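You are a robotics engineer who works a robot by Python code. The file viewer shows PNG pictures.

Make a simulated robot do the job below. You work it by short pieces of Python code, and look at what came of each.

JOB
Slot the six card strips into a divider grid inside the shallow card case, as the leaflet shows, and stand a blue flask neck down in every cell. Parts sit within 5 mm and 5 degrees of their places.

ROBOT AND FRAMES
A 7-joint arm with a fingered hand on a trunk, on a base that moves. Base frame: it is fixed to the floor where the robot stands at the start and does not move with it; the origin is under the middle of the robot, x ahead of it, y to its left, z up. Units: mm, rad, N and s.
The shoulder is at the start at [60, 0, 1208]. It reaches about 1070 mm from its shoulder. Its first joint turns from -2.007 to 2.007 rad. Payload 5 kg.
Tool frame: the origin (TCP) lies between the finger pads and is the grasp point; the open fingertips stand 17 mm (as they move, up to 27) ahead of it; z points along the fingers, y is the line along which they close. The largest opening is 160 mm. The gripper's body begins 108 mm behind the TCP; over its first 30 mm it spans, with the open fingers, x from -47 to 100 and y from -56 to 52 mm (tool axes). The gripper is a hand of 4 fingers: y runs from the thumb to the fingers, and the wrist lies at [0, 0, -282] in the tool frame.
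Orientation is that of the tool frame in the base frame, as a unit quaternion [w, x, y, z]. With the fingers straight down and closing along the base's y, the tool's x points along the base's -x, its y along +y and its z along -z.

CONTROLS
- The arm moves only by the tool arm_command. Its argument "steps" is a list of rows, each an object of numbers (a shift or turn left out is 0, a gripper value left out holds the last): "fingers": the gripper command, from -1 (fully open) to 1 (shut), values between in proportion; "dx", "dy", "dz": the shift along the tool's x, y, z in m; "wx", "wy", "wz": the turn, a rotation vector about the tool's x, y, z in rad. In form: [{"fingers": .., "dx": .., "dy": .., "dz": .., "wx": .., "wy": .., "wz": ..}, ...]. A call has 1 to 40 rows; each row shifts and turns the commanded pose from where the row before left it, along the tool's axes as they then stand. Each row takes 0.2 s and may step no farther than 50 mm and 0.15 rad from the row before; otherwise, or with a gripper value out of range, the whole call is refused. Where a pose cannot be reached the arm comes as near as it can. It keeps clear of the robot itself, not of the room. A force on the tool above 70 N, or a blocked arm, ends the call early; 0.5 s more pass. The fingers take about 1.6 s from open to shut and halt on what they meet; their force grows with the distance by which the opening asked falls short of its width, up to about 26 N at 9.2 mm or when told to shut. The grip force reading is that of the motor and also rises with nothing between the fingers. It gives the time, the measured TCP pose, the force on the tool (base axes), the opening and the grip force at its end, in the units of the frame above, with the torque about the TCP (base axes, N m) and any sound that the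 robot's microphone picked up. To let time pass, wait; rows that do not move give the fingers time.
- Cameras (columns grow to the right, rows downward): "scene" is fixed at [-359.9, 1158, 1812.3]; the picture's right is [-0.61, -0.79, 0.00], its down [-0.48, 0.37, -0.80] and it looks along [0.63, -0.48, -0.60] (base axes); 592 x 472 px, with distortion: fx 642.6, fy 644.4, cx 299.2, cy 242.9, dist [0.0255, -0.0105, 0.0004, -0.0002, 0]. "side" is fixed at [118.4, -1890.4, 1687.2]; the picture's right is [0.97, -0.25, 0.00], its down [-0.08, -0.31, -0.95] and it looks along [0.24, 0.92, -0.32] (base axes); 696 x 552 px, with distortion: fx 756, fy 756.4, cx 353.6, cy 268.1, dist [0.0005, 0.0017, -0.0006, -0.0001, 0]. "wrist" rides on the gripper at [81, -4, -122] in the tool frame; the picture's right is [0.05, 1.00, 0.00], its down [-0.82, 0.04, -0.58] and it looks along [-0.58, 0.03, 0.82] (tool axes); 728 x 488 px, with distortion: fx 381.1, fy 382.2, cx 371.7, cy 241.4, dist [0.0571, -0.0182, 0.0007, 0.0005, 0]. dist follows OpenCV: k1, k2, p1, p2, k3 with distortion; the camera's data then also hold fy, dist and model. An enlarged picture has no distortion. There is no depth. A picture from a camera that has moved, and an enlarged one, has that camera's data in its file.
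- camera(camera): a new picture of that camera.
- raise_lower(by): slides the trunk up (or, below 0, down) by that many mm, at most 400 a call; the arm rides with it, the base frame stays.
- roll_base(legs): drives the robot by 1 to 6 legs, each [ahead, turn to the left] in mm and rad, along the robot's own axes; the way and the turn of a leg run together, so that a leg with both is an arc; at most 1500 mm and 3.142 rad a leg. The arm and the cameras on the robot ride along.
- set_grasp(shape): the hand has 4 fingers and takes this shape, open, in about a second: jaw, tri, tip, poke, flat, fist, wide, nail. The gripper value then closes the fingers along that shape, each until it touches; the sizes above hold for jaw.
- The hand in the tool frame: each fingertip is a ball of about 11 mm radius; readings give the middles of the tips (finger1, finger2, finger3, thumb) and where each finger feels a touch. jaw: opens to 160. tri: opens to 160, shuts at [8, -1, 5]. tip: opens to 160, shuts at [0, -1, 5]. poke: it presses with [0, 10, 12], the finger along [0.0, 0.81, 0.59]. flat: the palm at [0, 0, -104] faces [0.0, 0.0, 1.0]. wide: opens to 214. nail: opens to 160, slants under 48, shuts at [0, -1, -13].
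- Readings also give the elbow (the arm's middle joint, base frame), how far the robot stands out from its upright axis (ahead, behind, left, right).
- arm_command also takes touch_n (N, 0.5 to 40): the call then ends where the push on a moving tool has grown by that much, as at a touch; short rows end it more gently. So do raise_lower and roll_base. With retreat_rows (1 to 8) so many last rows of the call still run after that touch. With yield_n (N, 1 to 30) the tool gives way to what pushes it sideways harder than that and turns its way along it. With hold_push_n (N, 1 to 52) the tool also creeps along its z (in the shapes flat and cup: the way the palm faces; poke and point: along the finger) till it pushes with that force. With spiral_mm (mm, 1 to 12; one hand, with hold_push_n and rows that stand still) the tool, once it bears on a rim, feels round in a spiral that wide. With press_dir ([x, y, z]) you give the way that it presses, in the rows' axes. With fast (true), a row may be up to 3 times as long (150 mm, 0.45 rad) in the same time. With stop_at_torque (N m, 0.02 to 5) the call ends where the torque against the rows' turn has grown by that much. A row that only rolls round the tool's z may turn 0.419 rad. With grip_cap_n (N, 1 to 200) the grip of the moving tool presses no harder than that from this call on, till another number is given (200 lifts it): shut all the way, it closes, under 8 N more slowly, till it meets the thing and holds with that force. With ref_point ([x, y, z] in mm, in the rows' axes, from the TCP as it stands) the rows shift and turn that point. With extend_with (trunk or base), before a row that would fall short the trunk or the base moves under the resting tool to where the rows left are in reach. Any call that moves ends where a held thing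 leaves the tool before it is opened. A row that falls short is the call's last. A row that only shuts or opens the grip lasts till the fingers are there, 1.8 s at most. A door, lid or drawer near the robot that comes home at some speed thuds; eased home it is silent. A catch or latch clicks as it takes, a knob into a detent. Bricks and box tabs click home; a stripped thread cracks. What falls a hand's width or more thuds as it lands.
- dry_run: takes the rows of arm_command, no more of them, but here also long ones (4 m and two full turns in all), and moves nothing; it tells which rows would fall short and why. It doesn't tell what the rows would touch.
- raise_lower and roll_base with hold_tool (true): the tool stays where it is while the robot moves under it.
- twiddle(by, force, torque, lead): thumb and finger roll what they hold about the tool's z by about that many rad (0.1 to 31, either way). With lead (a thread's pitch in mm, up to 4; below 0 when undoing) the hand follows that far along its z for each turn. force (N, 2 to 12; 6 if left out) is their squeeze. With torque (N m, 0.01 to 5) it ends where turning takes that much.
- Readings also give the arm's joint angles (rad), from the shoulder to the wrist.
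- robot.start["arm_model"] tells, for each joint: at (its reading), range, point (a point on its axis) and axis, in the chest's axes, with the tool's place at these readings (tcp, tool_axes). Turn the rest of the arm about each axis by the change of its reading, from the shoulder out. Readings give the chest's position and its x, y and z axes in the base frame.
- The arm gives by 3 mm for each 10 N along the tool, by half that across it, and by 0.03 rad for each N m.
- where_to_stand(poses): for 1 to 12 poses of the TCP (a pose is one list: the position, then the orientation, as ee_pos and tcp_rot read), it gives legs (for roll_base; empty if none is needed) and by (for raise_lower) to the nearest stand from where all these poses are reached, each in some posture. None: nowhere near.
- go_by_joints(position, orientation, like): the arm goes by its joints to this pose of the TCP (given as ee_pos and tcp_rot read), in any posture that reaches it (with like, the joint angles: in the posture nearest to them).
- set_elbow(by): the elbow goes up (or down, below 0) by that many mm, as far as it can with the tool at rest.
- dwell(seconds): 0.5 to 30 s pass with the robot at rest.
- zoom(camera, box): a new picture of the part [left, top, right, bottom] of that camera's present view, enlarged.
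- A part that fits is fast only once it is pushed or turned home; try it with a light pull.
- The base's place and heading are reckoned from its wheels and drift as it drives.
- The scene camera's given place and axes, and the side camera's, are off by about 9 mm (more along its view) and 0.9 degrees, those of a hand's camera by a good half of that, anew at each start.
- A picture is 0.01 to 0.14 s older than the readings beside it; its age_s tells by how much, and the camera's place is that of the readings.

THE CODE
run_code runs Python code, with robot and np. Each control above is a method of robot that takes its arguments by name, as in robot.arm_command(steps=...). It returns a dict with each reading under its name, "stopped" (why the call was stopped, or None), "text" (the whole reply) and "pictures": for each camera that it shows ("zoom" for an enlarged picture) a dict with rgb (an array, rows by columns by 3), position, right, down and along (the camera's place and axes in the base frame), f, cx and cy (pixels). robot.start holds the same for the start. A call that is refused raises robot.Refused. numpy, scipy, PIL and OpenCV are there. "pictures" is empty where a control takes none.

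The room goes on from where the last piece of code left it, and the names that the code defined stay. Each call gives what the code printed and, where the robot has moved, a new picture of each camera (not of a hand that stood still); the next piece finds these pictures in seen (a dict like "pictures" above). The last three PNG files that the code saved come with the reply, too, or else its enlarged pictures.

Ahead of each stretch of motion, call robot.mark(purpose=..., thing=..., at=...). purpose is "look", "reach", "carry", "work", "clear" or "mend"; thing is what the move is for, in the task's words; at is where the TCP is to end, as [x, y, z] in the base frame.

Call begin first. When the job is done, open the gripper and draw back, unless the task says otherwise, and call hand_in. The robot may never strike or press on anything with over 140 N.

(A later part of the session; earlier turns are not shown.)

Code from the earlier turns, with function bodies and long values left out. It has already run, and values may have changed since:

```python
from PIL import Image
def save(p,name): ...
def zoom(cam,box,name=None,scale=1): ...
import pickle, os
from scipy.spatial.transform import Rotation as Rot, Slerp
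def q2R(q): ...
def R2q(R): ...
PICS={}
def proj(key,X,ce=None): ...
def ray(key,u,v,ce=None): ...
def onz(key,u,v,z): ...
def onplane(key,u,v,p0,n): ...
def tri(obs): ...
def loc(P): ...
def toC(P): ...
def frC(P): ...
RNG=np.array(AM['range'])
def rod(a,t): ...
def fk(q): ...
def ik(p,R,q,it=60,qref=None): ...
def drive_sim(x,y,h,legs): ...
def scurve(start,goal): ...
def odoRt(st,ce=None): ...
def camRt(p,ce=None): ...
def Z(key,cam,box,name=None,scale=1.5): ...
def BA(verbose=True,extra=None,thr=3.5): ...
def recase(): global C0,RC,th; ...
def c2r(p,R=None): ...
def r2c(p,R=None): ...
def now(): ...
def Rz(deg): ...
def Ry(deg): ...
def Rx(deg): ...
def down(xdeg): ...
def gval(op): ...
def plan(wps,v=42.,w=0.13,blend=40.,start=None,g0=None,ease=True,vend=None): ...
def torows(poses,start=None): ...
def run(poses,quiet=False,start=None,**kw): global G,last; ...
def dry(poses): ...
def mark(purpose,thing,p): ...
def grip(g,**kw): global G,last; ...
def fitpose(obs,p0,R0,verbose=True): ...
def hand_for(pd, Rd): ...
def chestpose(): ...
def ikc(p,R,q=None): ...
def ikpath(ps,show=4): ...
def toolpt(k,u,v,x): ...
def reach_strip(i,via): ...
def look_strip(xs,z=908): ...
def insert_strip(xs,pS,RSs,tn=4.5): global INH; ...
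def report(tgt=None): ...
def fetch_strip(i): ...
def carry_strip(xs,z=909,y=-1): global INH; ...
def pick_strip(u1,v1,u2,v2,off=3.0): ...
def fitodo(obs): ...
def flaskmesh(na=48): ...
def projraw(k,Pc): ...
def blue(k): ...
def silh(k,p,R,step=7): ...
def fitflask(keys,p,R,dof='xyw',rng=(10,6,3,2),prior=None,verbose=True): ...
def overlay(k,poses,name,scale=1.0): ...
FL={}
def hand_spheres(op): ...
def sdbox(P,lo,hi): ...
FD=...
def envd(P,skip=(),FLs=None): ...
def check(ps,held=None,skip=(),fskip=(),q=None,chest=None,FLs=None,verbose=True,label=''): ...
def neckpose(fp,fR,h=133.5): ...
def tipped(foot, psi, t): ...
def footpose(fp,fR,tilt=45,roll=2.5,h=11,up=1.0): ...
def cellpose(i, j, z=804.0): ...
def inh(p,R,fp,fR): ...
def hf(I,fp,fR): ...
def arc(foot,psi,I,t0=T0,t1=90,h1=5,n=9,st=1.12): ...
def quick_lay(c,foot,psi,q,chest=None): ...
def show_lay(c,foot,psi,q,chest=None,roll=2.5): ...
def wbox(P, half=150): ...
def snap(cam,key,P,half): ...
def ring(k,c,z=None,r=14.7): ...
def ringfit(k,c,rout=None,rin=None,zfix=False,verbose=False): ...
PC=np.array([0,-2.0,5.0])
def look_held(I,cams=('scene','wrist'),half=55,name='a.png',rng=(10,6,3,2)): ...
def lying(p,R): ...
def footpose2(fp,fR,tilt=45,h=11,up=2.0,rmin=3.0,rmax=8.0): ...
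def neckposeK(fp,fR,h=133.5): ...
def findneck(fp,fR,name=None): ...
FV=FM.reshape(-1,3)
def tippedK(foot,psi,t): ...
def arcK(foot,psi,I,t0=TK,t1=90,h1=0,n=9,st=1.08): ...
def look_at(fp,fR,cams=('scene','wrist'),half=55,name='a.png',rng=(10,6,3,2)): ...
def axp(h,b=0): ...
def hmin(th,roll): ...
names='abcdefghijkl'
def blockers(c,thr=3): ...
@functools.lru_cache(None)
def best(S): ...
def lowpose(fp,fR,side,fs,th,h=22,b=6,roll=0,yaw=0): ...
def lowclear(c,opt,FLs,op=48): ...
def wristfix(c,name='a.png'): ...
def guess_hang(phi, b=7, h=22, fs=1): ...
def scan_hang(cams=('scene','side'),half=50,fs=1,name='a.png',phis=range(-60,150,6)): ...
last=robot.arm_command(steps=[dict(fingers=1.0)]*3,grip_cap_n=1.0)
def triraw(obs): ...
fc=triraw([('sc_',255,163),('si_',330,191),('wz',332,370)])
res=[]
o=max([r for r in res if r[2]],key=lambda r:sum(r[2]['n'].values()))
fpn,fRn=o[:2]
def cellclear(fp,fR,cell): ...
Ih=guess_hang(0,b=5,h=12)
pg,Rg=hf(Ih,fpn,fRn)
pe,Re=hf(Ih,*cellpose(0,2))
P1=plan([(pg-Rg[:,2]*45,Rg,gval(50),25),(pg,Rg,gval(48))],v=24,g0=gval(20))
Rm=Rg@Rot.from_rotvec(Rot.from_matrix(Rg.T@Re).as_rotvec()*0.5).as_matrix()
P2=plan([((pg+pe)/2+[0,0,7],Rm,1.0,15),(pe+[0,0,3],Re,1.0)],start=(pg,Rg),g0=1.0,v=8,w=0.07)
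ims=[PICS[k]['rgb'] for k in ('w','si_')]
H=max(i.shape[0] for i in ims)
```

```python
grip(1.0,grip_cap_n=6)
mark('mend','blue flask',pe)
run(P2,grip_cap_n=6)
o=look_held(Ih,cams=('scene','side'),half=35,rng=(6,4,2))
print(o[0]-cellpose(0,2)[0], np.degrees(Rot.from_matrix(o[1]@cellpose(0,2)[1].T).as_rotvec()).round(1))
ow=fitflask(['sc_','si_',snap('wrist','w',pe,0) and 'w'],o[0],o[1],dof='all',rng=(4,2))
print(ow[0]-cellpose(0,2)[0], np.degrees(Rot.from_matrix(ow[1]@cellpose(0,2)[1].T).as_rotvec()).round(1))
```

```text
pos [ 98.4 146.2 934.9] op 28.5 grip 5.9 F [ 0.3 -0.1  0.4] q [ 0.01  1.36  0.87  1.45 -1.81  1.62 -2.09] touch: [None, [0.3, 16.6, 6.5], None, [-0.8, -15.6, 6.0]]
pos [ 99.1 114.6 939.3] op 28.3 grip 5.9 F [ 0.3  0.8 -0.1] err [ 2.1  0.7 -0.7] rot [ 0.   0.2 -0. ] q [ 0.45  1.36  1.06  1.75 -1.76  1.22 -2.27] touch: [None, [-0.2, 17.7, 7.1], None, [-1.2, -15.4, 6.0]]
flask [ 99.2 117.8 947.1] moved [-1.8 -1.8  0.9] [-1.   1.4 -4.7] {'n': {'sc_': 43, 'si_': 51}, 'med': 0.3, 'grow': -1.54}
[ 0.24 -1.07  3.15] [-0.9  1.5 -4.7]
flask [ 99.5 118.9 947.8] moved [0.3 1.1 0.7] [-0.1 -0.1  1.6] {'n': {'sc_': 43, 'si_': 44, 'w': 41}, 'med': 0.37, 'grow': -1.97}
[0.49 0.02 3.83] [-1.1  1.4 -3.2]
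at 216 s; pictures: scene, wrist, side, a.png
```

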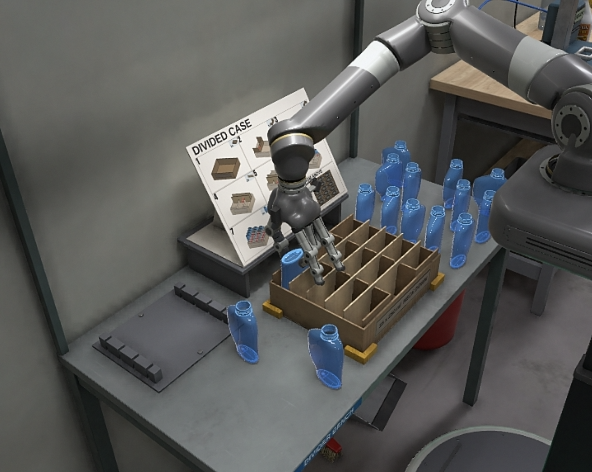

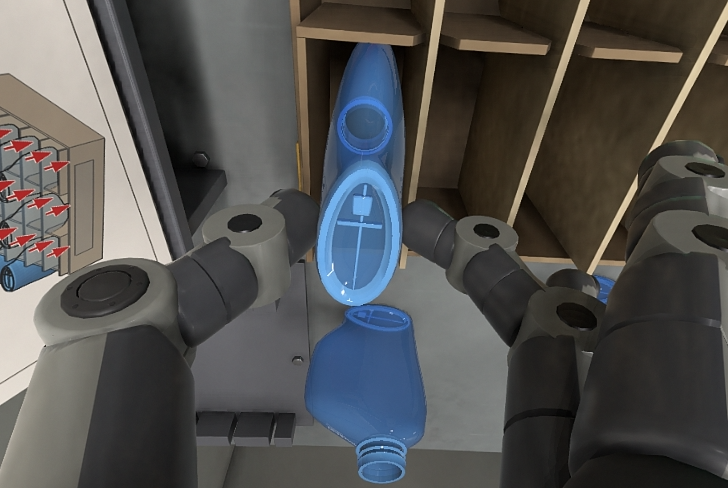

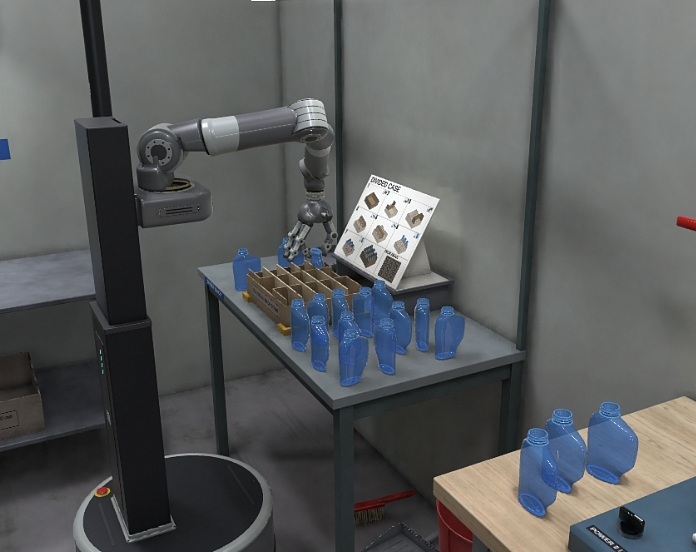

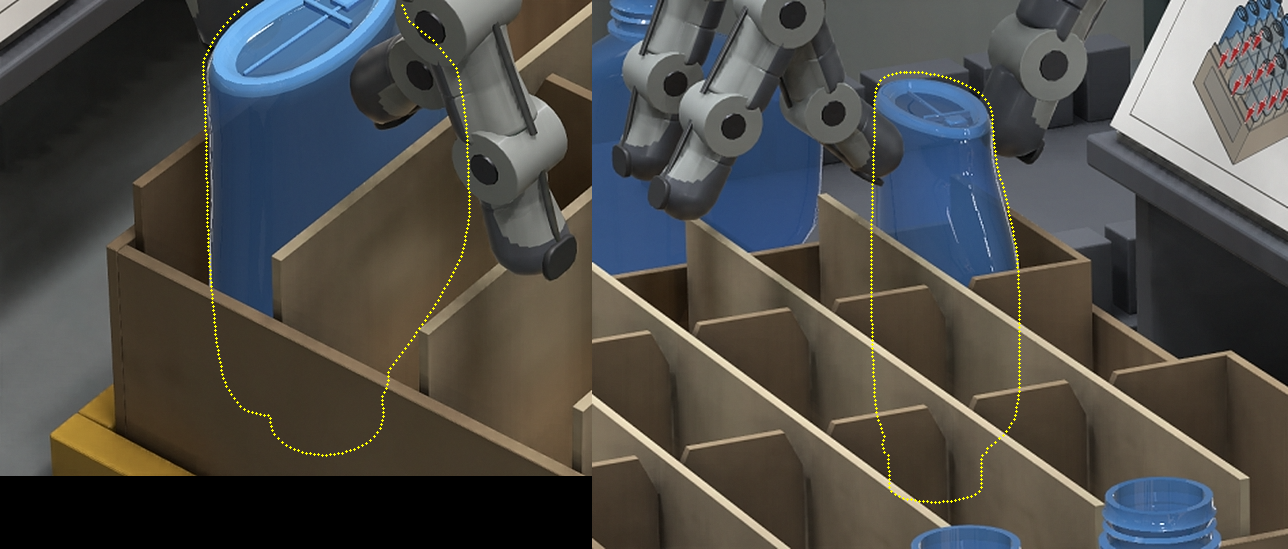

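```python
Im=inh(*now(),(o[0]+ow[0])/2,o[1]@Rot.from_rotvec(Rot.from_matrix(o[1].T@ow[1]).as_rotvec()*0.5).as_matrix())
pe,Re=hf(Im,*cellpose(0,2))
run(plan([(pe+[0,0,0.5],Re,1.0)],v=2.5,w=0.04),grip_cap_n=6)
mark('clear','blue flask',pe+[0,0,40])
p,R=now(); run([(p,R,gval(40)),(p,R,gval(48))])
def cellfit(cell,cams=('scene','side'),name=None,half=30):
    cp,cR=cellpose(*cell); keys=[]
    for c in cams: snap(c,c[:2]+'_',cp+[0,0,-20],half); keys.append(c[:2]+'_')
    o=fitflask(keys,cp,cR,dof='all',rng=(6,4,2),verbose=False)
    print('cell',cell,'foot off',(o[0]-cp).round(1),'neck off',(o[0]+o[1]@[0,0,140]-cp-[0,0,-140]).round(1),'rot',np.degrees(Rot.from_matrix(o[1]@cR.T).as_rotvec()).round(1),o[2])
    if name:
        ims=[]
        for k in keys: overlay(k,[o[:2]],'tmp.png',0.7); ims.append(np.array(Image.open('tmp.png')))
        H=max(i.shape[0] for i in ims); Image.fromarray(np.concatenate([np.pad(i,((0,H-i.shape[0]),(0,0),(0,0))) for i in ims],1)).save(name); os.remove('tmp.png')
    return o
o=cellfit((0,2),name='a.png')
```

```text
pos [ 99.3 114.4 938.4] op 28.9 grip 5.8 F [-0.2 -0.1  5.1] err [ 0.2 -0.8  2.2] rot [ 0.1  0.  -0.1] q [ 0.47  1.37  1.07  1.77 -1.79  1.19 -2.31] touch: [None, [0.5, 17.0, 6.3], None, [-0.9, -15.9, 5.0]]
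pos [ 99.5 114.5 938.7] op 46.9 grip 0.0 F [-0.9  0.2  0. ] err [0.2 0.  0.3] rot [0. 0. 0.] q [ 0.47  1.36  1.07  1.77 -1.79  1.19 -2.31]
cell (0, 2) foot off [ 0.8 -1.8  1.9] neck off [-2.5 -2.4  1.9] rot [-0.2  1.4 -1.3] {'n': {'sc_': 79, 'si_': 62}, 'med': 0.25, 'grow': -1.0}
at 220 s; pictures: scene, wrist, side, a.png
```

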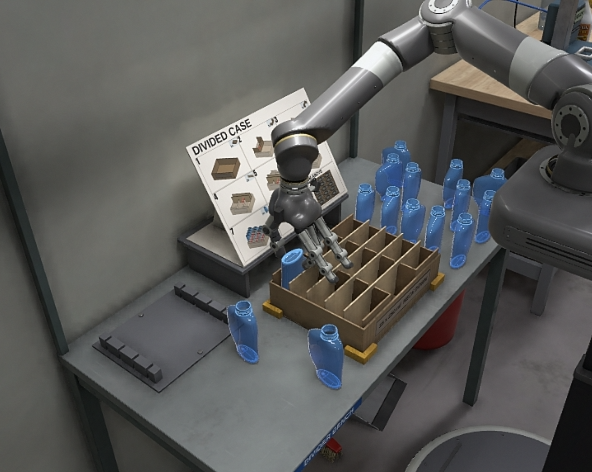

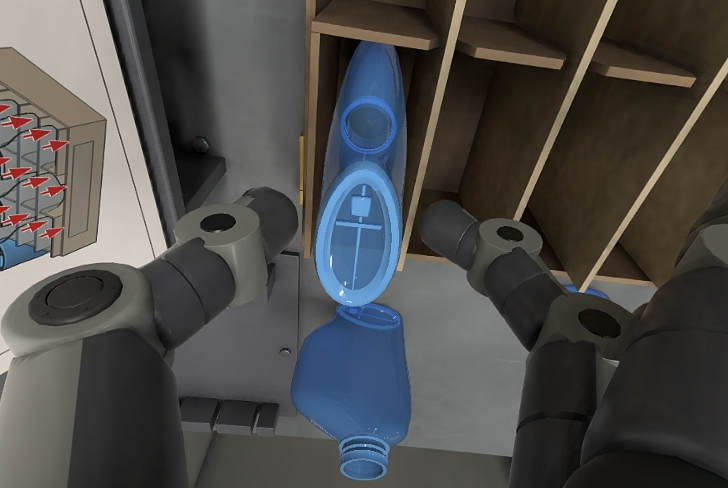

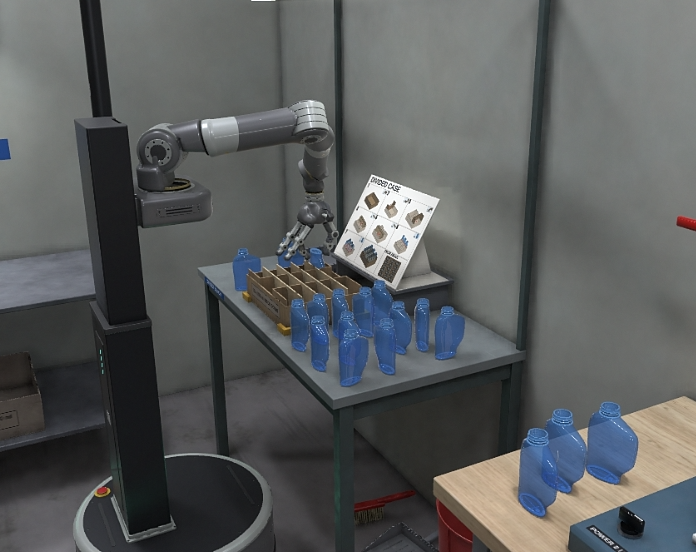

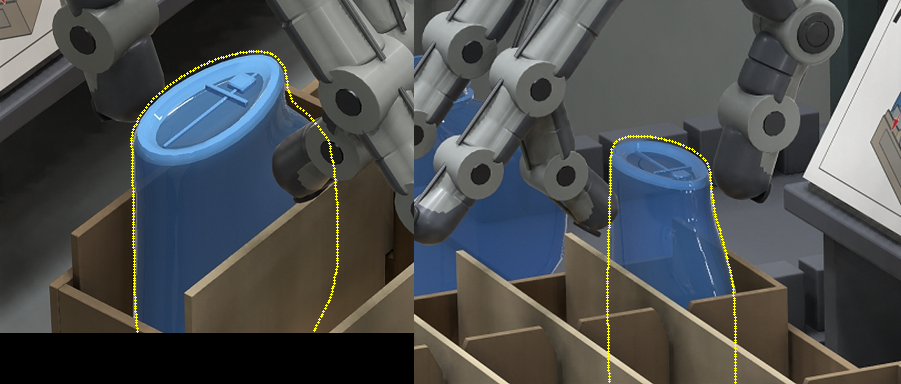

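```python
FL['n']=(o[0],cellpose(0,2)[1]); PLACED={(0,2):'n'}
print(RNG.T); print(chestpose())
def wdist(c,o_,sh):
    side,fs,th,roll,yaw=o_; p,R=lowpose(*FL[c],side,fs,th,hmin(th,roll),6,roll,yaw)
    return max(np.linalg.norm(p-R[:,2]*(282+d)-sh) for d in (0,85))
for sh in [(-418,-57,1180),(-418,-150,1180),(-418,-250,1180)]:
    BL={c:[(o_,b) for o_,b in blockers(c) if wdist(c,o_,np.array(sh))<770 and o_[2]<60] for c in names}
    best.cache_clear(); print(sh,best(frozenset(names)))
    print('   ',{c:sorted({''.join(sorted(b)) for o_,b in BL[c] if not any(b2<b for _,b2 in BL[c])}) for c in names})
```

```text
[[-1.95 -0.31 -2.57  0.03 -2.86 -2.86 -3.  ]
 [ 1.95  2.71  2.57  2.57  2.86  2.86  3.  ]]
(array([-477.8 ,  -57.86, 1352.8 ]), array([[ 1.  , -0.01,  0.  ],
       [ 0.01,  1.  ,  0.  ],
       [-0.  , -0.  ,  1.  ]]))
(-418, -57, 1180) (5, (('l', (-1, -1, 38, 0, 8)), ('a', 'neck'), ('c', 'neck'), ('b', (-1, 1, 38, 0, -8)), ('d', 'neck'), ('f', 'neck'), ('h', 'neck'), ('i', (-1, -1, 38, 0, 8)), ('j', (-1, -1, 38, 0, 8)), ('g', (-1, 1, 38, 0, -8)), ('e', (-1, 1, 38, 0, -8)), ('k', (1, 1, 38, 0, -8))))
    {'a': ['bc'], 'b': ['ac'], 'c': ['be', 'def', 'ejk'], 'd': [], 'e': ['cdfg'], 'f': ['deg', 'eghj'], 'g': ['efhj', 'fhij'], 'h': ['i'], 'i': ['h', 'jl'], 'j': ['ckl', 'fgi', 'hi', 'ikl'], 'k': ['cj'], 'l': ['']}
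(-418, -150, 1180) (4, (('l', (-1, -1, 38, 0, 8)), ('k', (-1, 1, 38, 0, -8)), ('a', 'neck'), ('b', 'neck'), ('c', (1, 1, 38, 0, -8)), ('j', (1, 1, 38, 0, 0)), ('i', (1, 1, 38, 0, -8)), ('h', (1, -1, 38, 0, -8)), ('d', 'neck'), ('f', 'neck'), ('g', (-1, 1, 38, 0, -8)), ('e', (-1, 1, 38, 0, -8))))
    {'a': ['bc'], 'b': ['ac'], 'c': ['ab', 'be', 'def', 'ejk'], 'd': [], 'e': ['cdfg'], 'f': ['deg', 'eghj'], 'g': ['efhj', 'fhij'], 'h': ['i'], 'i': ['h', 'jl'], 'j': ['ckl', 'fgi', 'hi', 'ikl'], 'k': ['c', 'l'], 'l': ['']}
(-418, -250, 1180) (4, (('k', (-1, -1, 50, 3, 0)), ('l', (-1, -1, 38, 0, 8)), ('a', 'neck'), ('b', 'neck'), ('c', (1, 1, 38, 0, -8)), ('j', (1, 1, 38, 0, 0)), ('i', (1, 1, 38, 0, -8)), ('h', (1, -1, 38, 0, -8)), ('d', 'neck'), ('f', 'neck'), ('g', (-1, 1, 38, 0, -8)), ('e', (-1, 1, 38, 0, -8))))
    {'a': ['bc'], 'b': ['ac'], 'c': ['ab', 'be', 'def', 'ejk'], 'd': [], 'e': ['cdfg'], 'f': ['deg', 'eghj'], 'g': ['efhj', 'fhij'], 'h': ['i'], 'i': ['h', 'jl'], 'j': ['ckl', 'fgi', 'hi', 'ikl'], 'k': [''], 'l': ['']}
at 220 s; pictures: none, as the robot has not moved
```

```python
TL={-1:63.,1:87.}; BP={-1:2.,1:8.}; HP=22.
def lying(I,side,spot,psi):
    fR=Rz(psi)@Ry(TL[side]) if side==-1 else Rz(psi+180)@Ry(-TL[side])
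    pin=(PC-I[0])@I[1]; low=(FV@fR.T)[:,2].min(); c=fR@pin
    return np.array([spot[0]-c[0],spot[1]-c[1],800-low]),fR
def tilt_of(R,psi):  # hand tilt, + when the hand's body is behind (against psi)
    u=np.array([np.cos(np.radians(psi)),np.sin(np.radians(psi)),0]); return np.degrees(np.arctan2(R[:,2]@u,-R[2,2]))
def ratchet(p,R,psi,thb,push=12,sink=4,w=0.14):
    u=np.array([np.cos(np.radians(psi)),np.sin(np.radians(psi)),0]); ax=np.cross(u,[0,0,1.]); c=p+R@PC
    D=np.radians(thb-tilt_of(R,psi)); N=int(np.ceil(D/w))+2; k=np.arange(N); wt=np.minimum(1,np.minimum((k+1)/2.5,(N-k)/2.)); fs_=np.cumsum(wt)/wt.sum(); out=[]
    for f in fs_:
        Rr=Rot.from_rotvec(ax*D*f).as_matrix()@R; out.append((c+u*push*f-[0,0,sink*f]-Rr@PC,Rr,1.0))
    return out
def thb_for(side,fs):
    camdown=(side*fs==-1)
    return (50 if camdown else 56) if side==-1 else (54 if camdown else 62)
def relz(cell,I):
    # lowest foot height at which the hand is clear of dividers and placed flasks
    cp,cR=cellpose(*cell); S=hand_spheres(44); F={k:FL[k] for k in PLACED.values()}
    for dz in np.arange(2,80,1.):
        p,R=hf(I,cp+[0,0,dz],cR); P=p+S[:,:3]@R.T; D=envd(P,(),F)
        if min((v-S[:,3]).min() for v in D.values())>2.5: return dz
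    return 80
def hdg(R): return np.degrees(np.arctan2(R[0,1],-R[1,1]))%360  # heading of tool x from the pinch axis
def cycle(c,opt,spot,psi,cell,start=None,q=None,chest=None,FLs=None,verbose=True,via=None,zc=990,via2=None):
    FLs=FL if FLs is None else FLs; side,fs,th,roll,yaw=opt; start=now() if start is None else start
    pg,Rg=lowpose(*FLs[c],side,fs,th,max(HP,hmin(th,roll)),BP[side],roll,yaw); I=inh(pg,Rg,FLs[c][0],Rz(yaw)@FLs[c][1]); pre=pg-Rg[:,2]*90
    A=plan([(start[0]-start[1][:,2]*20+[0,0,45],start[1],gval(50),40)]+(via or [])+[(np.r_[(pre-Rg[:,2]*25)[:2],1000],Rg,gval(50),50),(pre,Rg,gval(50))],start=start,g0=gval(48),v=40)
    B=plan([(pg,Rg,gval(48))],start=(pre,Rg),g0=gval(50),v=24)
    pl,Rl=hf(I,*lying(I,side,spot,psi))
    far=np.linalg.norm((pl-pg)[:2])
    if zc is None: C=plan([((pg+pl)/2+[0,0,30],Rg@Rot.from_rotvec(Rot.from_matrix(Rg.T@Rl).as_rotvec()*0.45).as_matrix(),1.0,40),(pl+[0,0,3],Rl,1.0)],start=(pg,Rg),g0=1.0,v=36)
    else: C=plan([(np.r_[pg[:2],zc],Rg,1.0,60)]+(via2 or [])+[(np.r_[pl[:2],zc-20],Rl,1.0,70),(pl+[0,0,3],Rl,1.0)],start=(pg,Rg),g0=1.0,v=40)
    D=ratchet(pl-[0,0,2],Rl,psi,thb_for(side,fs))
    fl=(pl+Rl@I[0],Rl@I[1]); d=D[-1][0]+D[-1][1]@PC-(pl+Rl@PC); d[2]=0; I2=inh(D[-1][0],D[-1][1],fl[0]+d,fl[1])
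    dz=relz(cell,I2); cp,cR=cellpose(*cell); pf,Rf=hf(I2,cp+[0,0,dz],cR); po=hf(I2,cp+[0,0,115],cR)[0]
    E=plan([(D[-1][0]+[0,0,90],D[-1][1],1.0,60),(np.r_[(D[-1][0]*.5+po*.5)[:2],1090],D[-1][1]@Rot.from_rotvec(Rot.from_matrix(D[-1][1].T@Rf).as_rotvec()*0.6).as_matrix(),1.0,70),(po+[0,0,45],Rf,1.0,30),(po,Rf,1.0)],start=D[-1][:2],g0=1.0,v=40)
    F=plan([(pf,Rf,1.0)],start=(po,Rf),g0=1.0,v=20)
    res=[]
    for nm,P,held,skip,fsk in (('A',A,None,(),()),('B',B,None,(c,),()),('C',C,I+(36,),(c,),('table',)),('D',[(p,R,gval(36)) for p,R,g in D],None,(c,),()),('E',E,I2+(36,),(c,),('table',)),('F',F,I2+(36,),(c,),('case',))):
        q,e,mar,cl=check(P,held=held,skip=skip,fskip=fsk,q=q,chest=chest,FLs=FLs,verbose=verbose,label=nm); res.append((e,mar,cl))
    if verbose: print('drop',dz-2,'final tilt',round(np.degrees(np.arccos(-Rf[2,2]))))
    return dict(A=A,B=B,C=C,D=D,E=E,F=F,I=I,I2=I2,pg=pg,Rg=Rg,q=q,res=np.array(res),end=F[-1][:2],n=sum(len(x) for x in (A,B,C,D,E,F)))
print('m'); cy=cycle('m',(-1,1,38,0,0),(-95,420),-20,(0,1),zc=None)
print('o'); cy=cycle('o',(-1,1,38,0,0),(-30,430),-35,(0,1),zc=None)
```

```text
m
A n 20 ikerr 0.000 margin 0.00 j5 q [-0.34  1.57  0.93  2.15 -2.86  2.08  0.58] [(6.5, 'hand', 'n', 0), (21.8, 'hand', 'm', 19)]
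B n 6 ikerr 0.000 margin 0.00 j5 q [-0.31  1.62  0.79  2.   -2.86  1.84  0.65] [(4.5, 'hand', 'table', 5)]
C n 11 ikerr 0.000 margin 0.03 j5 q [-0.08  1.92  1.39  1.3  -1.85  1.47 -0.32] [(9.0, 'hand', 'table', 0)]
D n 12 ikerr 0.000 margin 0.28 j5 q [-0.78  1.67  0.8   1.35 -2.58  1.9   0.51] [(5.8, 'hand', 'table', 11)]
E n 24 ikerr 0.000 margin 0.28 j5 q [-0.29  1.22  0.38  1.43 -1.9   2.1  -2.62] [(15.0, 'flask', 'case', 23), (19.2, 'hand', 'table', 0), (22.6, 'flask', 'n', 19), (24.1, 'flask', 'o', 7)]
F n 6 ikerr 0.000 margin 0.39 j7 q [-0.31  1.38  0.38  1.31 -1.92  2.06 -2.57] [(3.4, 'hand', 'n', 5), (14.4, 'flask', 'n', 5)]
drop 41.0 final tilt 67
o
A n 21 ikerr 0.000 margin 0.06 j5 q [-0.17  1.61  1.04  1.76 -2.8   1.84  0.25] [(6.4, 'hand', 'n', 0), (21.8, 'hand', 'o', 20)]
B n 6 ikerr 0.000 margin 0.02 j5 q [-0.14  1.73  0.99  1.57 -2.85  1.68  0.23] [(4.5, 'hand', 'table', 5)]
C n 11 ikerr 0.000 margin 0.05 j5 q [-0.06  2.04  1.59  1.18 -2.04  1.54 -0.23] [(9.5, 'hand', 'table', 0)]
D n 12 ikerr 0.000 margin 0.23 j5 q [-0.78  1.8   0.96  0.96 -2.63  2.    0.31] [(5.8, 'hand', 'table', 11)]
E n 25 ikerr 0.000 margin 0.23 j5 q [-0.25  1.24  0.45  1.43 -1.99  2.17 -2.64] [(15.0, 'flask', 'case', 24), (19.1, 'hand', 'table', 0), (21.2, 'flask', 'n', 20)]
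F n 6 ikerr 0.000 margin 0.37 j7 q [-0.27  1.4   0.44  1.31 -2.01  2.13 -2.59] [(3.4, 'hand', 'n', 5), (14.4, 'flask', 'n', 5)]
drop 41.0 final tilt 67
at 220 s; pictures: none, as the robot has not moved
```

```python
cur='m'; opt=(-1,1,38,0,0); spot=(-95,420); psi=-20; cell=(0,0)
cy=cycle(cur,opt,spot,psi,cell,zc=None)
r=robot.dry_run(steps=torows(cy['A']+cy['B'])); print(r['text'][:600])
print([p.round(0) for p,_,_ in cy['A']])
```

```text
A n 20 ikerr 0.000 margin 0.00 j5 q [-0.34  1.57  0.93  2.15 -2.86  2.08  0.58] [(6.5, 'hand', 'n', 0), (21.8, 'hand', 'm', 19)]
B n 6 ikerr 0.000 margin 0.00 j5 q [-0.31  1.62  0.79  2.   -2.86  1.84  0.65] [(4.5, 'hand', 'table', 5)]
C n 11 ikerr 0.000 margin 0.03 j5 q [-0.08  1.92  1.39  1.3  -1.85  1.47 -0.32] [(9.0, 'hand', 'table', 0)]
D n 12 ikerr 0.000 margin 0.28 j5 q [-0.78  1.67  0.8   1.35 -2.58  1.9   0.51] [(5.8, 'hand', 'table', 11)]
E n 25 ikerr 0.000 margin 0.28 j5 q [-0.1   1.15  0.38  1.63 -1.96  1.96 -2.5 ] [(15.0, 'flask', 'case', 24), (18.6, 'hand', 'table', 0), (24.8, 'flask', 'o', 6)]
F n 7 ikerr 0.000 margin 0.51 j7 q [-0.12  1.37  0.36  1.46 -2.    1.91 -2.43] [(2.8, 'hand', 'case', 6), (15.3, 'flask', 'brk', 6), (21.0, 'flask', 'table', 6), (21.0, 'hand', 'n', 6)]
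drop 15.0 final tilt 67
every row is in reach
fingertips at the last pose, as now bent (base frame): [[289.0, 689.0, 817.0], [329.0, 601.0, 820.0], [337.0, 690.0, 853.0], [332.0, 531.0, 821.0]]
[array([ 99., 114., 952.]), array([ 98., 115., 978.]), array([  83.,  123., 1003.]), array([  65.,  134., 1003.]), array([  46.,  145., 1003.]), array([  28.,  155., 1003.]), array([   9.,  166., 1002.]), array([  -9.,  177., 1002.]), array([ -28.,  188., 1002.]), array([ -46.,  199., 1002.]), array([ -65.,  209., 1001.]), array([ -83.,  220., 1001.]), array([-102.,  231., 1001.]), array([-120.,  242., 1001.]), array([-139.,  252., 1001.]), array([-157.,  263., 1000.]), array([-171.,  272.,  977.]), array([-167.,  272.,  937.]), array([-163.,  271.,  911.]), array([-161.,  271.,  898.])]
at 220 s; pictures: scene, wrist, side
```

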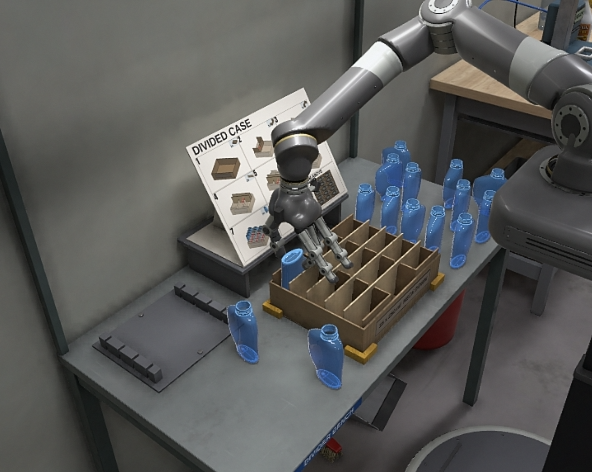

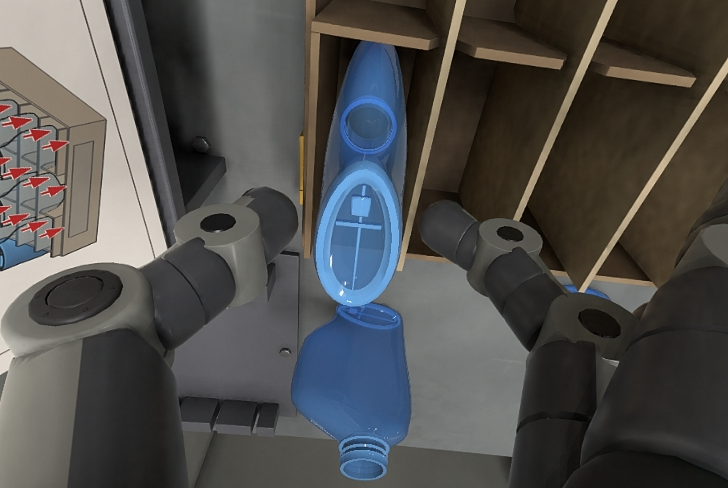

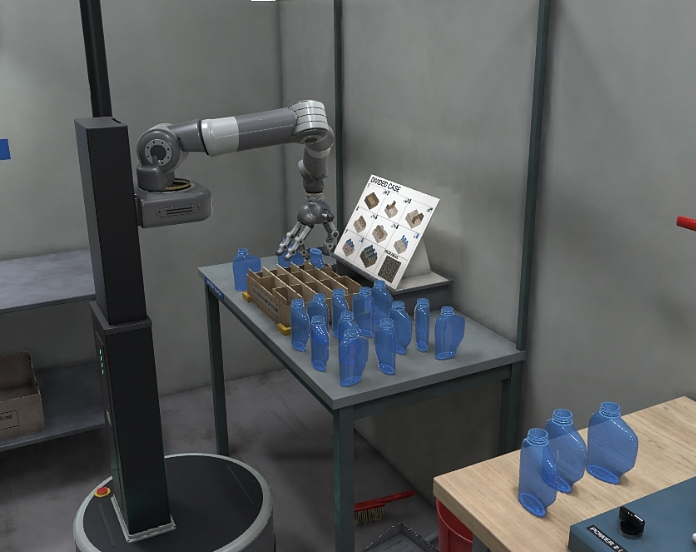

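```python
def approach(cy,c,cap=5):
    mark('reach','blue flask',cy['pg'])
    run(cy['A'])
    assert not last['stopped']
    ow=wristfix(c,name=None); p,R=now(); d=ow[0]-FL[c][0]; dy=d@R[:,1]; print('wrist offset in tool',(d@R).round(1),'pose err',((p-cy['A'][-1][0])@R).round(1))
    assert ow[2] is not None and abs(dy)<7 and np.linalg.norm(d)<10
    pg=cy['pg']+R[:,1]*(dy+1.5)*0.7
    run(plan([(pg,cy['Rg'],gval(48))],v=24)); assert not last['stopped']
    grip(1.0,grip_cap_n=cap)
approach(cy,cur)
p,R=now(); print('pinch',((p+R@PC-FL[cur][0])@FL[cur][1]).round(1))
```

```text
pos [-162.4  269.   896.7] op 48.5 grip 0.1 F [ 1.1 -0.3 -0.2] err [-1.1 -2.  -1.6] rot [-0.3  0.  -0.1] q [-0.54  1.36  0.76  2.15 -2.53  1.73  0.89]
flask [-104.4  258.8  800.1] moved [2.1 1.6 0. ] [0.  0.  0.3] {'n': {'w': 83}, 'med': 0.56, 'grow': -1.51}
wrist offset in tool [-1.3  2.   1. ] pose err [ 1.5 -2.2  0.9]
pos [-105.9  262.8  826.5] op 47.6 grip 0.1 F [0.1 0.3 0.7] err [ 0.7  1.  -0.8] rot [ 0.3 -0.2  0.2] q [-0.53  1.43  0.6   2.   -2.57  1.53  0.95]
pos [-106.   262.6  826.2] op 29.9 grip 5.4 F [ 0.4  0.8 -0.6] q [-0.53  1.43  0.6   2.   -2.57  1.53  0.95] touch: [None, [0.2, 17.3, 6.6], None, [0.1, -15.4, 3.8]]
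pinch [ 2.4  3.4 22.2]
at 228 s; pictures: scene, wrist, side, 310_zoom.png
```

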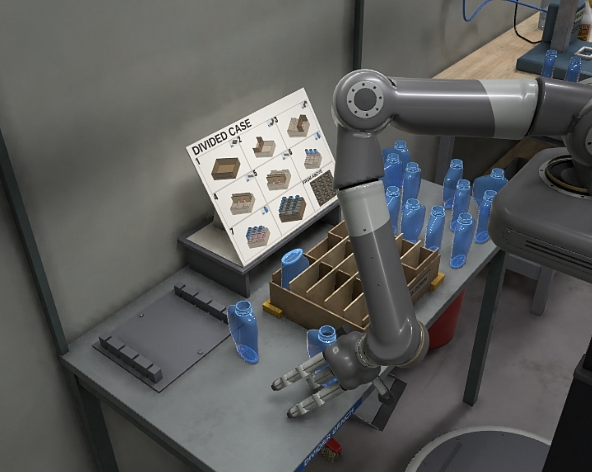

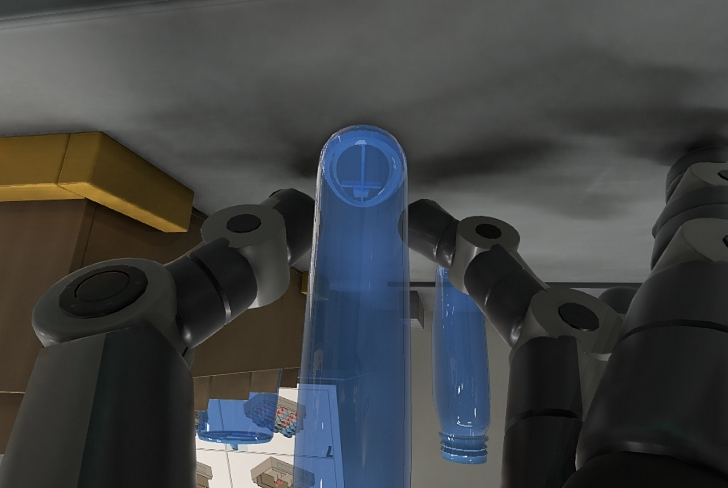

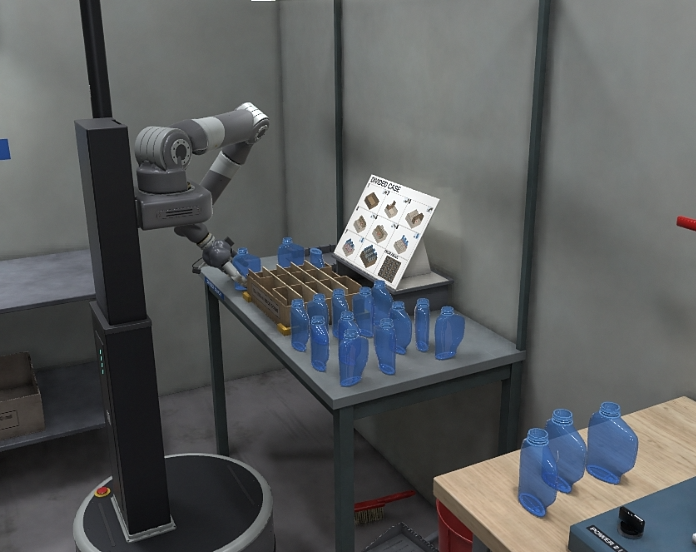

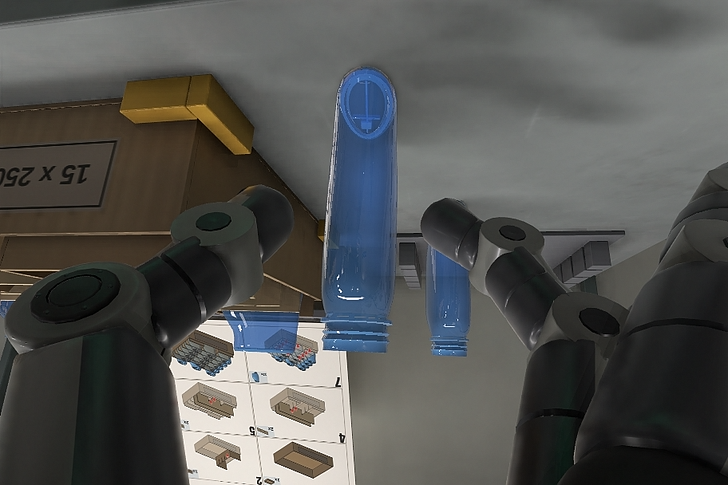

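```python
def Iheld(c):
    p,R=now(); I=inh(p,R,*FL[c]); t=last['touch']; yc=(t[1][1]+t[3][1])/2
    pin=(PC-I[0])@I[1]; return np.array([0,yc,5.])-I[1]@[pin[0],0,pin[2]],I[1]
I=Iheld(cur); side,fs=opt[:2]
pl,Rl=hf(I,*lying(I,side,spot,psi)); pg,Rg=now()
C=plan([((pg+pl)/2+[0,0,30],Rg@Rot.from_rotvec(Rot.from_matrix(Rg.T@Rl).as_rotvec()*0.5).as_matrix(),1.0,50),(pl+[0,0,9],Rl,1.0,8),(pl+[0,0,-1.5],Rl,1.0)],v=36)
C=C[:-1]+[(pl+[0,0,2.5],Rl,1.0),C[-1]]
check(C,held=I+(36,),skip=(cur,))
mark('work','blue flask',pl)
run(C,grip_cap_n=5)
def axis_info(o,psi):
    p,R=now(); a=o[1][:,2]; u=np.array([np.cos(np.radians(psi)),np.sin(np.radians(psi)),0]); I=inh(p,R,o[0],o[1]); at=I[1][:,2]
    print('flask tilt %.1f hand tilt %.1f phi %.1f oop %.1f yaw %.1f'%(np.degrees(np.arctan2(a@u,a[2])),tilt_of(R,psi),np.degrees(np.arccos(at[2])),np.degrees(np.arcsin(at[1])),np.degrees(np.arcsin(I[1][1,0]))),'pinch',((p+R@PC-o[0])@o[1]).round(1),'low %.1f'%(o[0]+FV@o[1].T)[:,2].min())
    return I
o=look_held(I,cams=('scene','side'),half=45); axis_info(o,psi);
```

```text
n 12 ikerr 0.000 margin 0.32 j5 q [-0.14  1.72  1.13  1.31 -1.46  1.21 -0.29] [(-1.5, 'flask', 'table', 11), (8.3, 'hand', 'table', 0)]
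pos [-93.8 422.  839.6] op 29.3 grip 4.8 F [-1.  -0.7  3.4] err [-1.5  0.9  0.1] rot [-0.3  0.3  0.1] q [-0.15  1.75  1.13  1.28 -1.47  1.22 -0.31] touch: [None, [0.0, 17.7, 5.9], None, [0.3, -16.0, 3.9]]
flask [-114.6  428.9  829.2] moved [ 0.5 -1.8  2. ] [-6.9  1.4 -3. ] {'n': {'sc_': 61, 'si_': 90}, 'med': 0.57, 'grow': -0.58}
flask tilt 62.2 hand tilt -25.0 phi 142.8 oop 0.9 yaw -7.7 pinch [ 4.2 -1.1 20.2] low 801.2
at 230 s; pictures: scene, wrist, side, a.png
```

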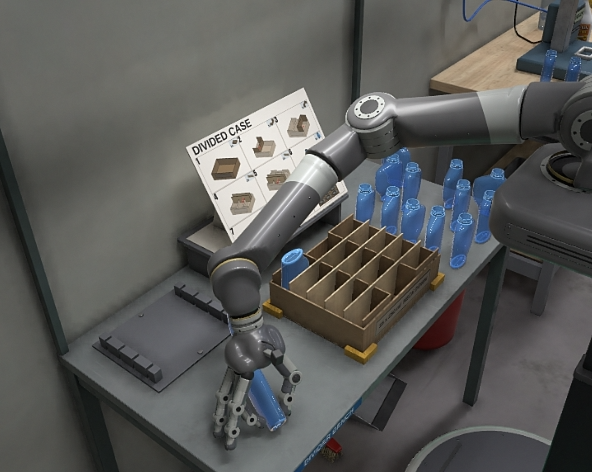

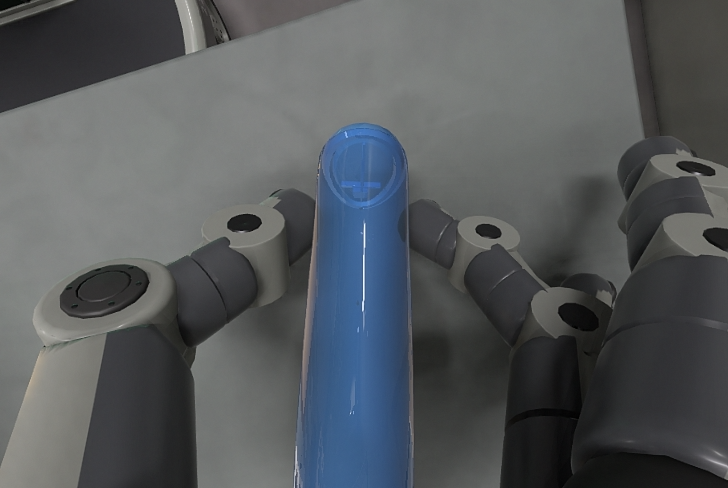

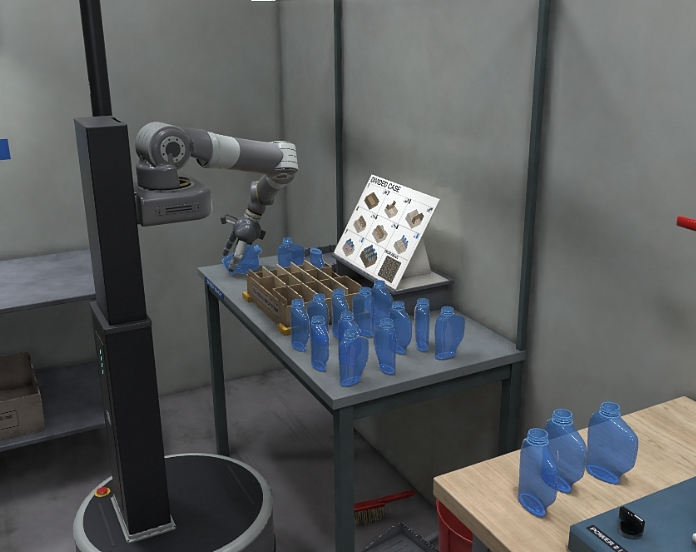

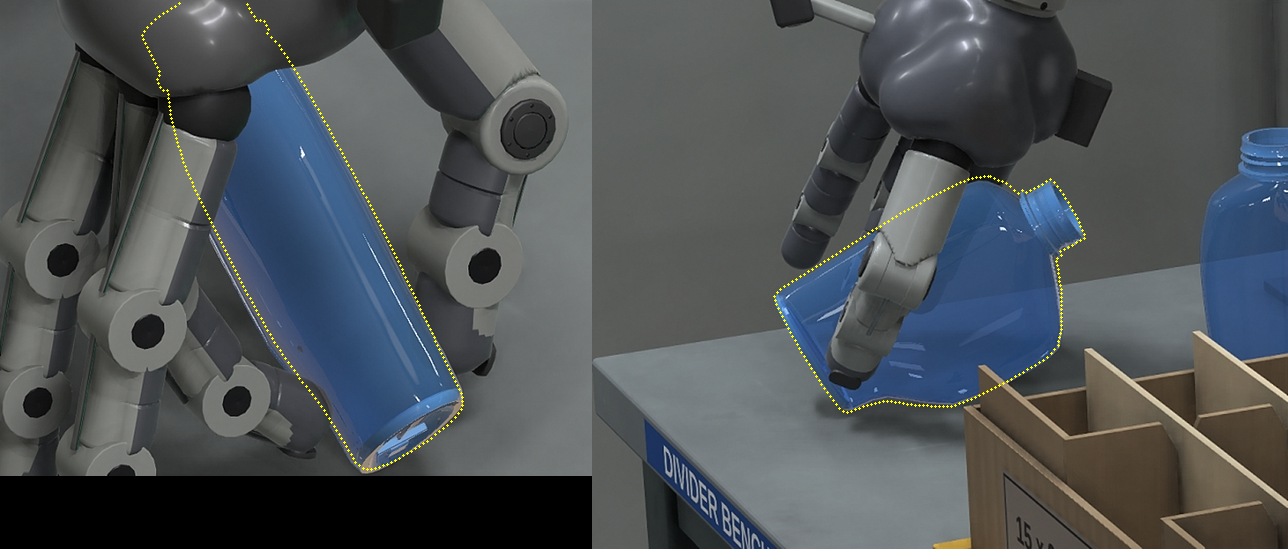

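```python
p,R=now(); D=ratchet(p,R,psi,50,push=12,sink=3)
check([(a,b,gval(36)) for a,b,g in D],skip=(cur,))
run(D,grip_cap_n=3)
d=D[-1][0]+D[-1][1]@PC-(p+R@PC); d[2]=0
o=look_at(o[0]+d,o[1],cams=('scene','side'),half=45); axis_info(o,psi);
```

```text
n 12 ikerr 0.000 margin 0.68 j5 q [-0.96  1.55  0.53  1.34 -2.18  1.61  0.7 ] [(6.8, 'hand', 'table', 11)]
pos [-87.1 420.5 835.2] op 27.6 grip 2.8 F [-0.4  0.6 -0.7] err [ 1.1  0.6 -0.1] rot [ 0.3 -0.2 -0.2] q [-0.96  1.54  0.53  1.33 -2.18  1.61  0.71] touch: [None, [-0.3, 17.9, 6.2], None, [-0.4, -15.7, 3.5]]
flask [-103.2  426.4  828.3] moved [ 0.1  1.7 -0.9] [-2.6 -2.2 -4. ] {'n': {'sc_': 56, 'si_': 92}, 'med': 0.3, 'grow': -0.48}
flask tilt 59.2 hand tilt 50.1 phi 70.8 oop -1.3 yaw -11.5 pinch [ 7.8  0.1 19.9] low 801.2
at 233 s; pictures: scene, wrist, side, a.png
```

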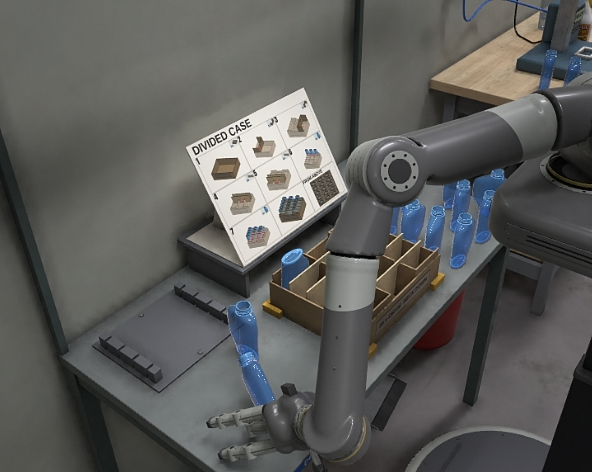

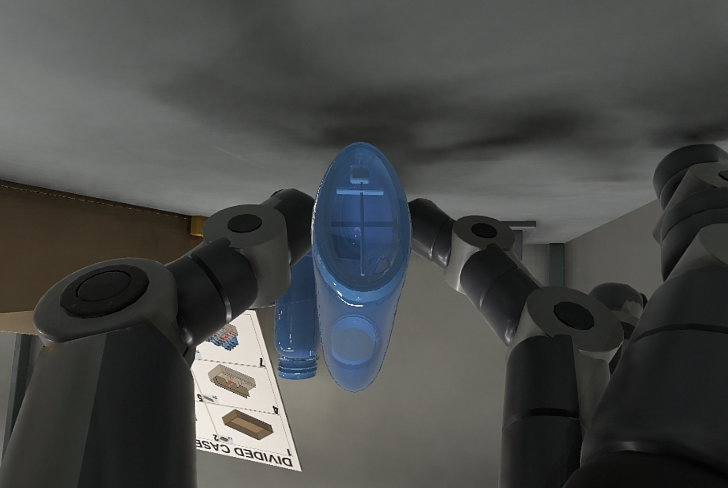

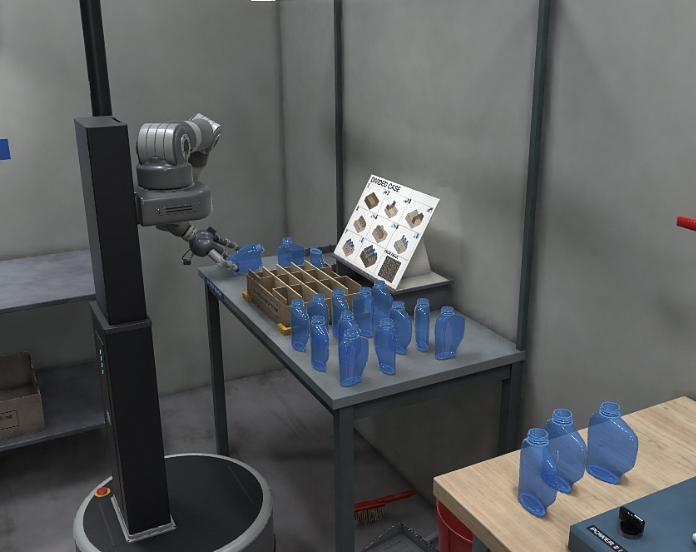

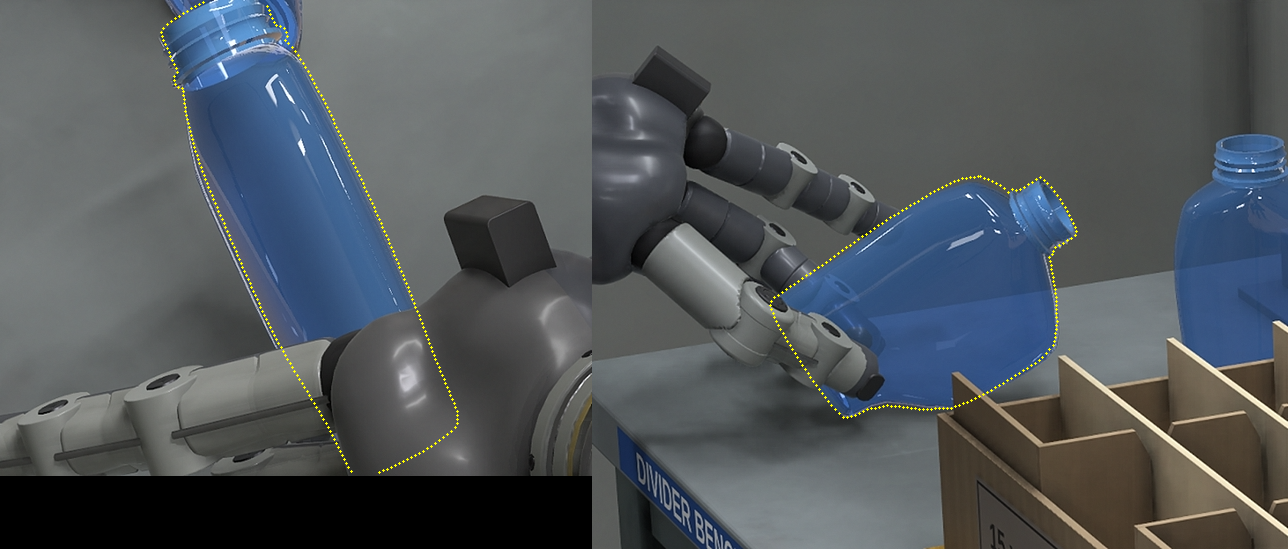

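```python
p,R=now(); u=np.array([np.cos(np.radians(psi)),np.sin(np.radians(psi)),0])
P=plan([(p+[0,0,70]+u*5,R,1.0)],v=14)
run(P,grip_cap_n=2)
I,o=scan_hang(phis=range(-10,90,5)); axis_info(o,psi);
```

```text
pos [-83.  418.1 904.4] op 26.9 grip 1.5 F [-0.   0.4  0.6] err [-0.6 -0.7 -0.8] rot [-0.   0.   0.1] q [-0.92  1.39  0.55  1.49 -2.15  1.64  0.69] touch: [None, [-0.3, 17.0, 5.9], None, [-1.1, -15.9, 4.8]]
flask [-82.4 417.2 925.5] moved [ 6.  -0.6  3. ] [-4.2  7.8  1. ] {'n': {'sc_': 24, 'si_': 81}, 'med': 0.45, 'grow': 0.07}
guess -10 phi -15.7 out-of-plane -4.7 yaw -4.8 pinch [11.2  1.3 21.8]
flask tilt 145.6 hand tilt 50.1 phi 16.4 oop -4.7 yaw -4.8 pinch [11.2  1.3 21.8] low 801.3
at 235 s; pictures: scene, wrist, side, a.png
```

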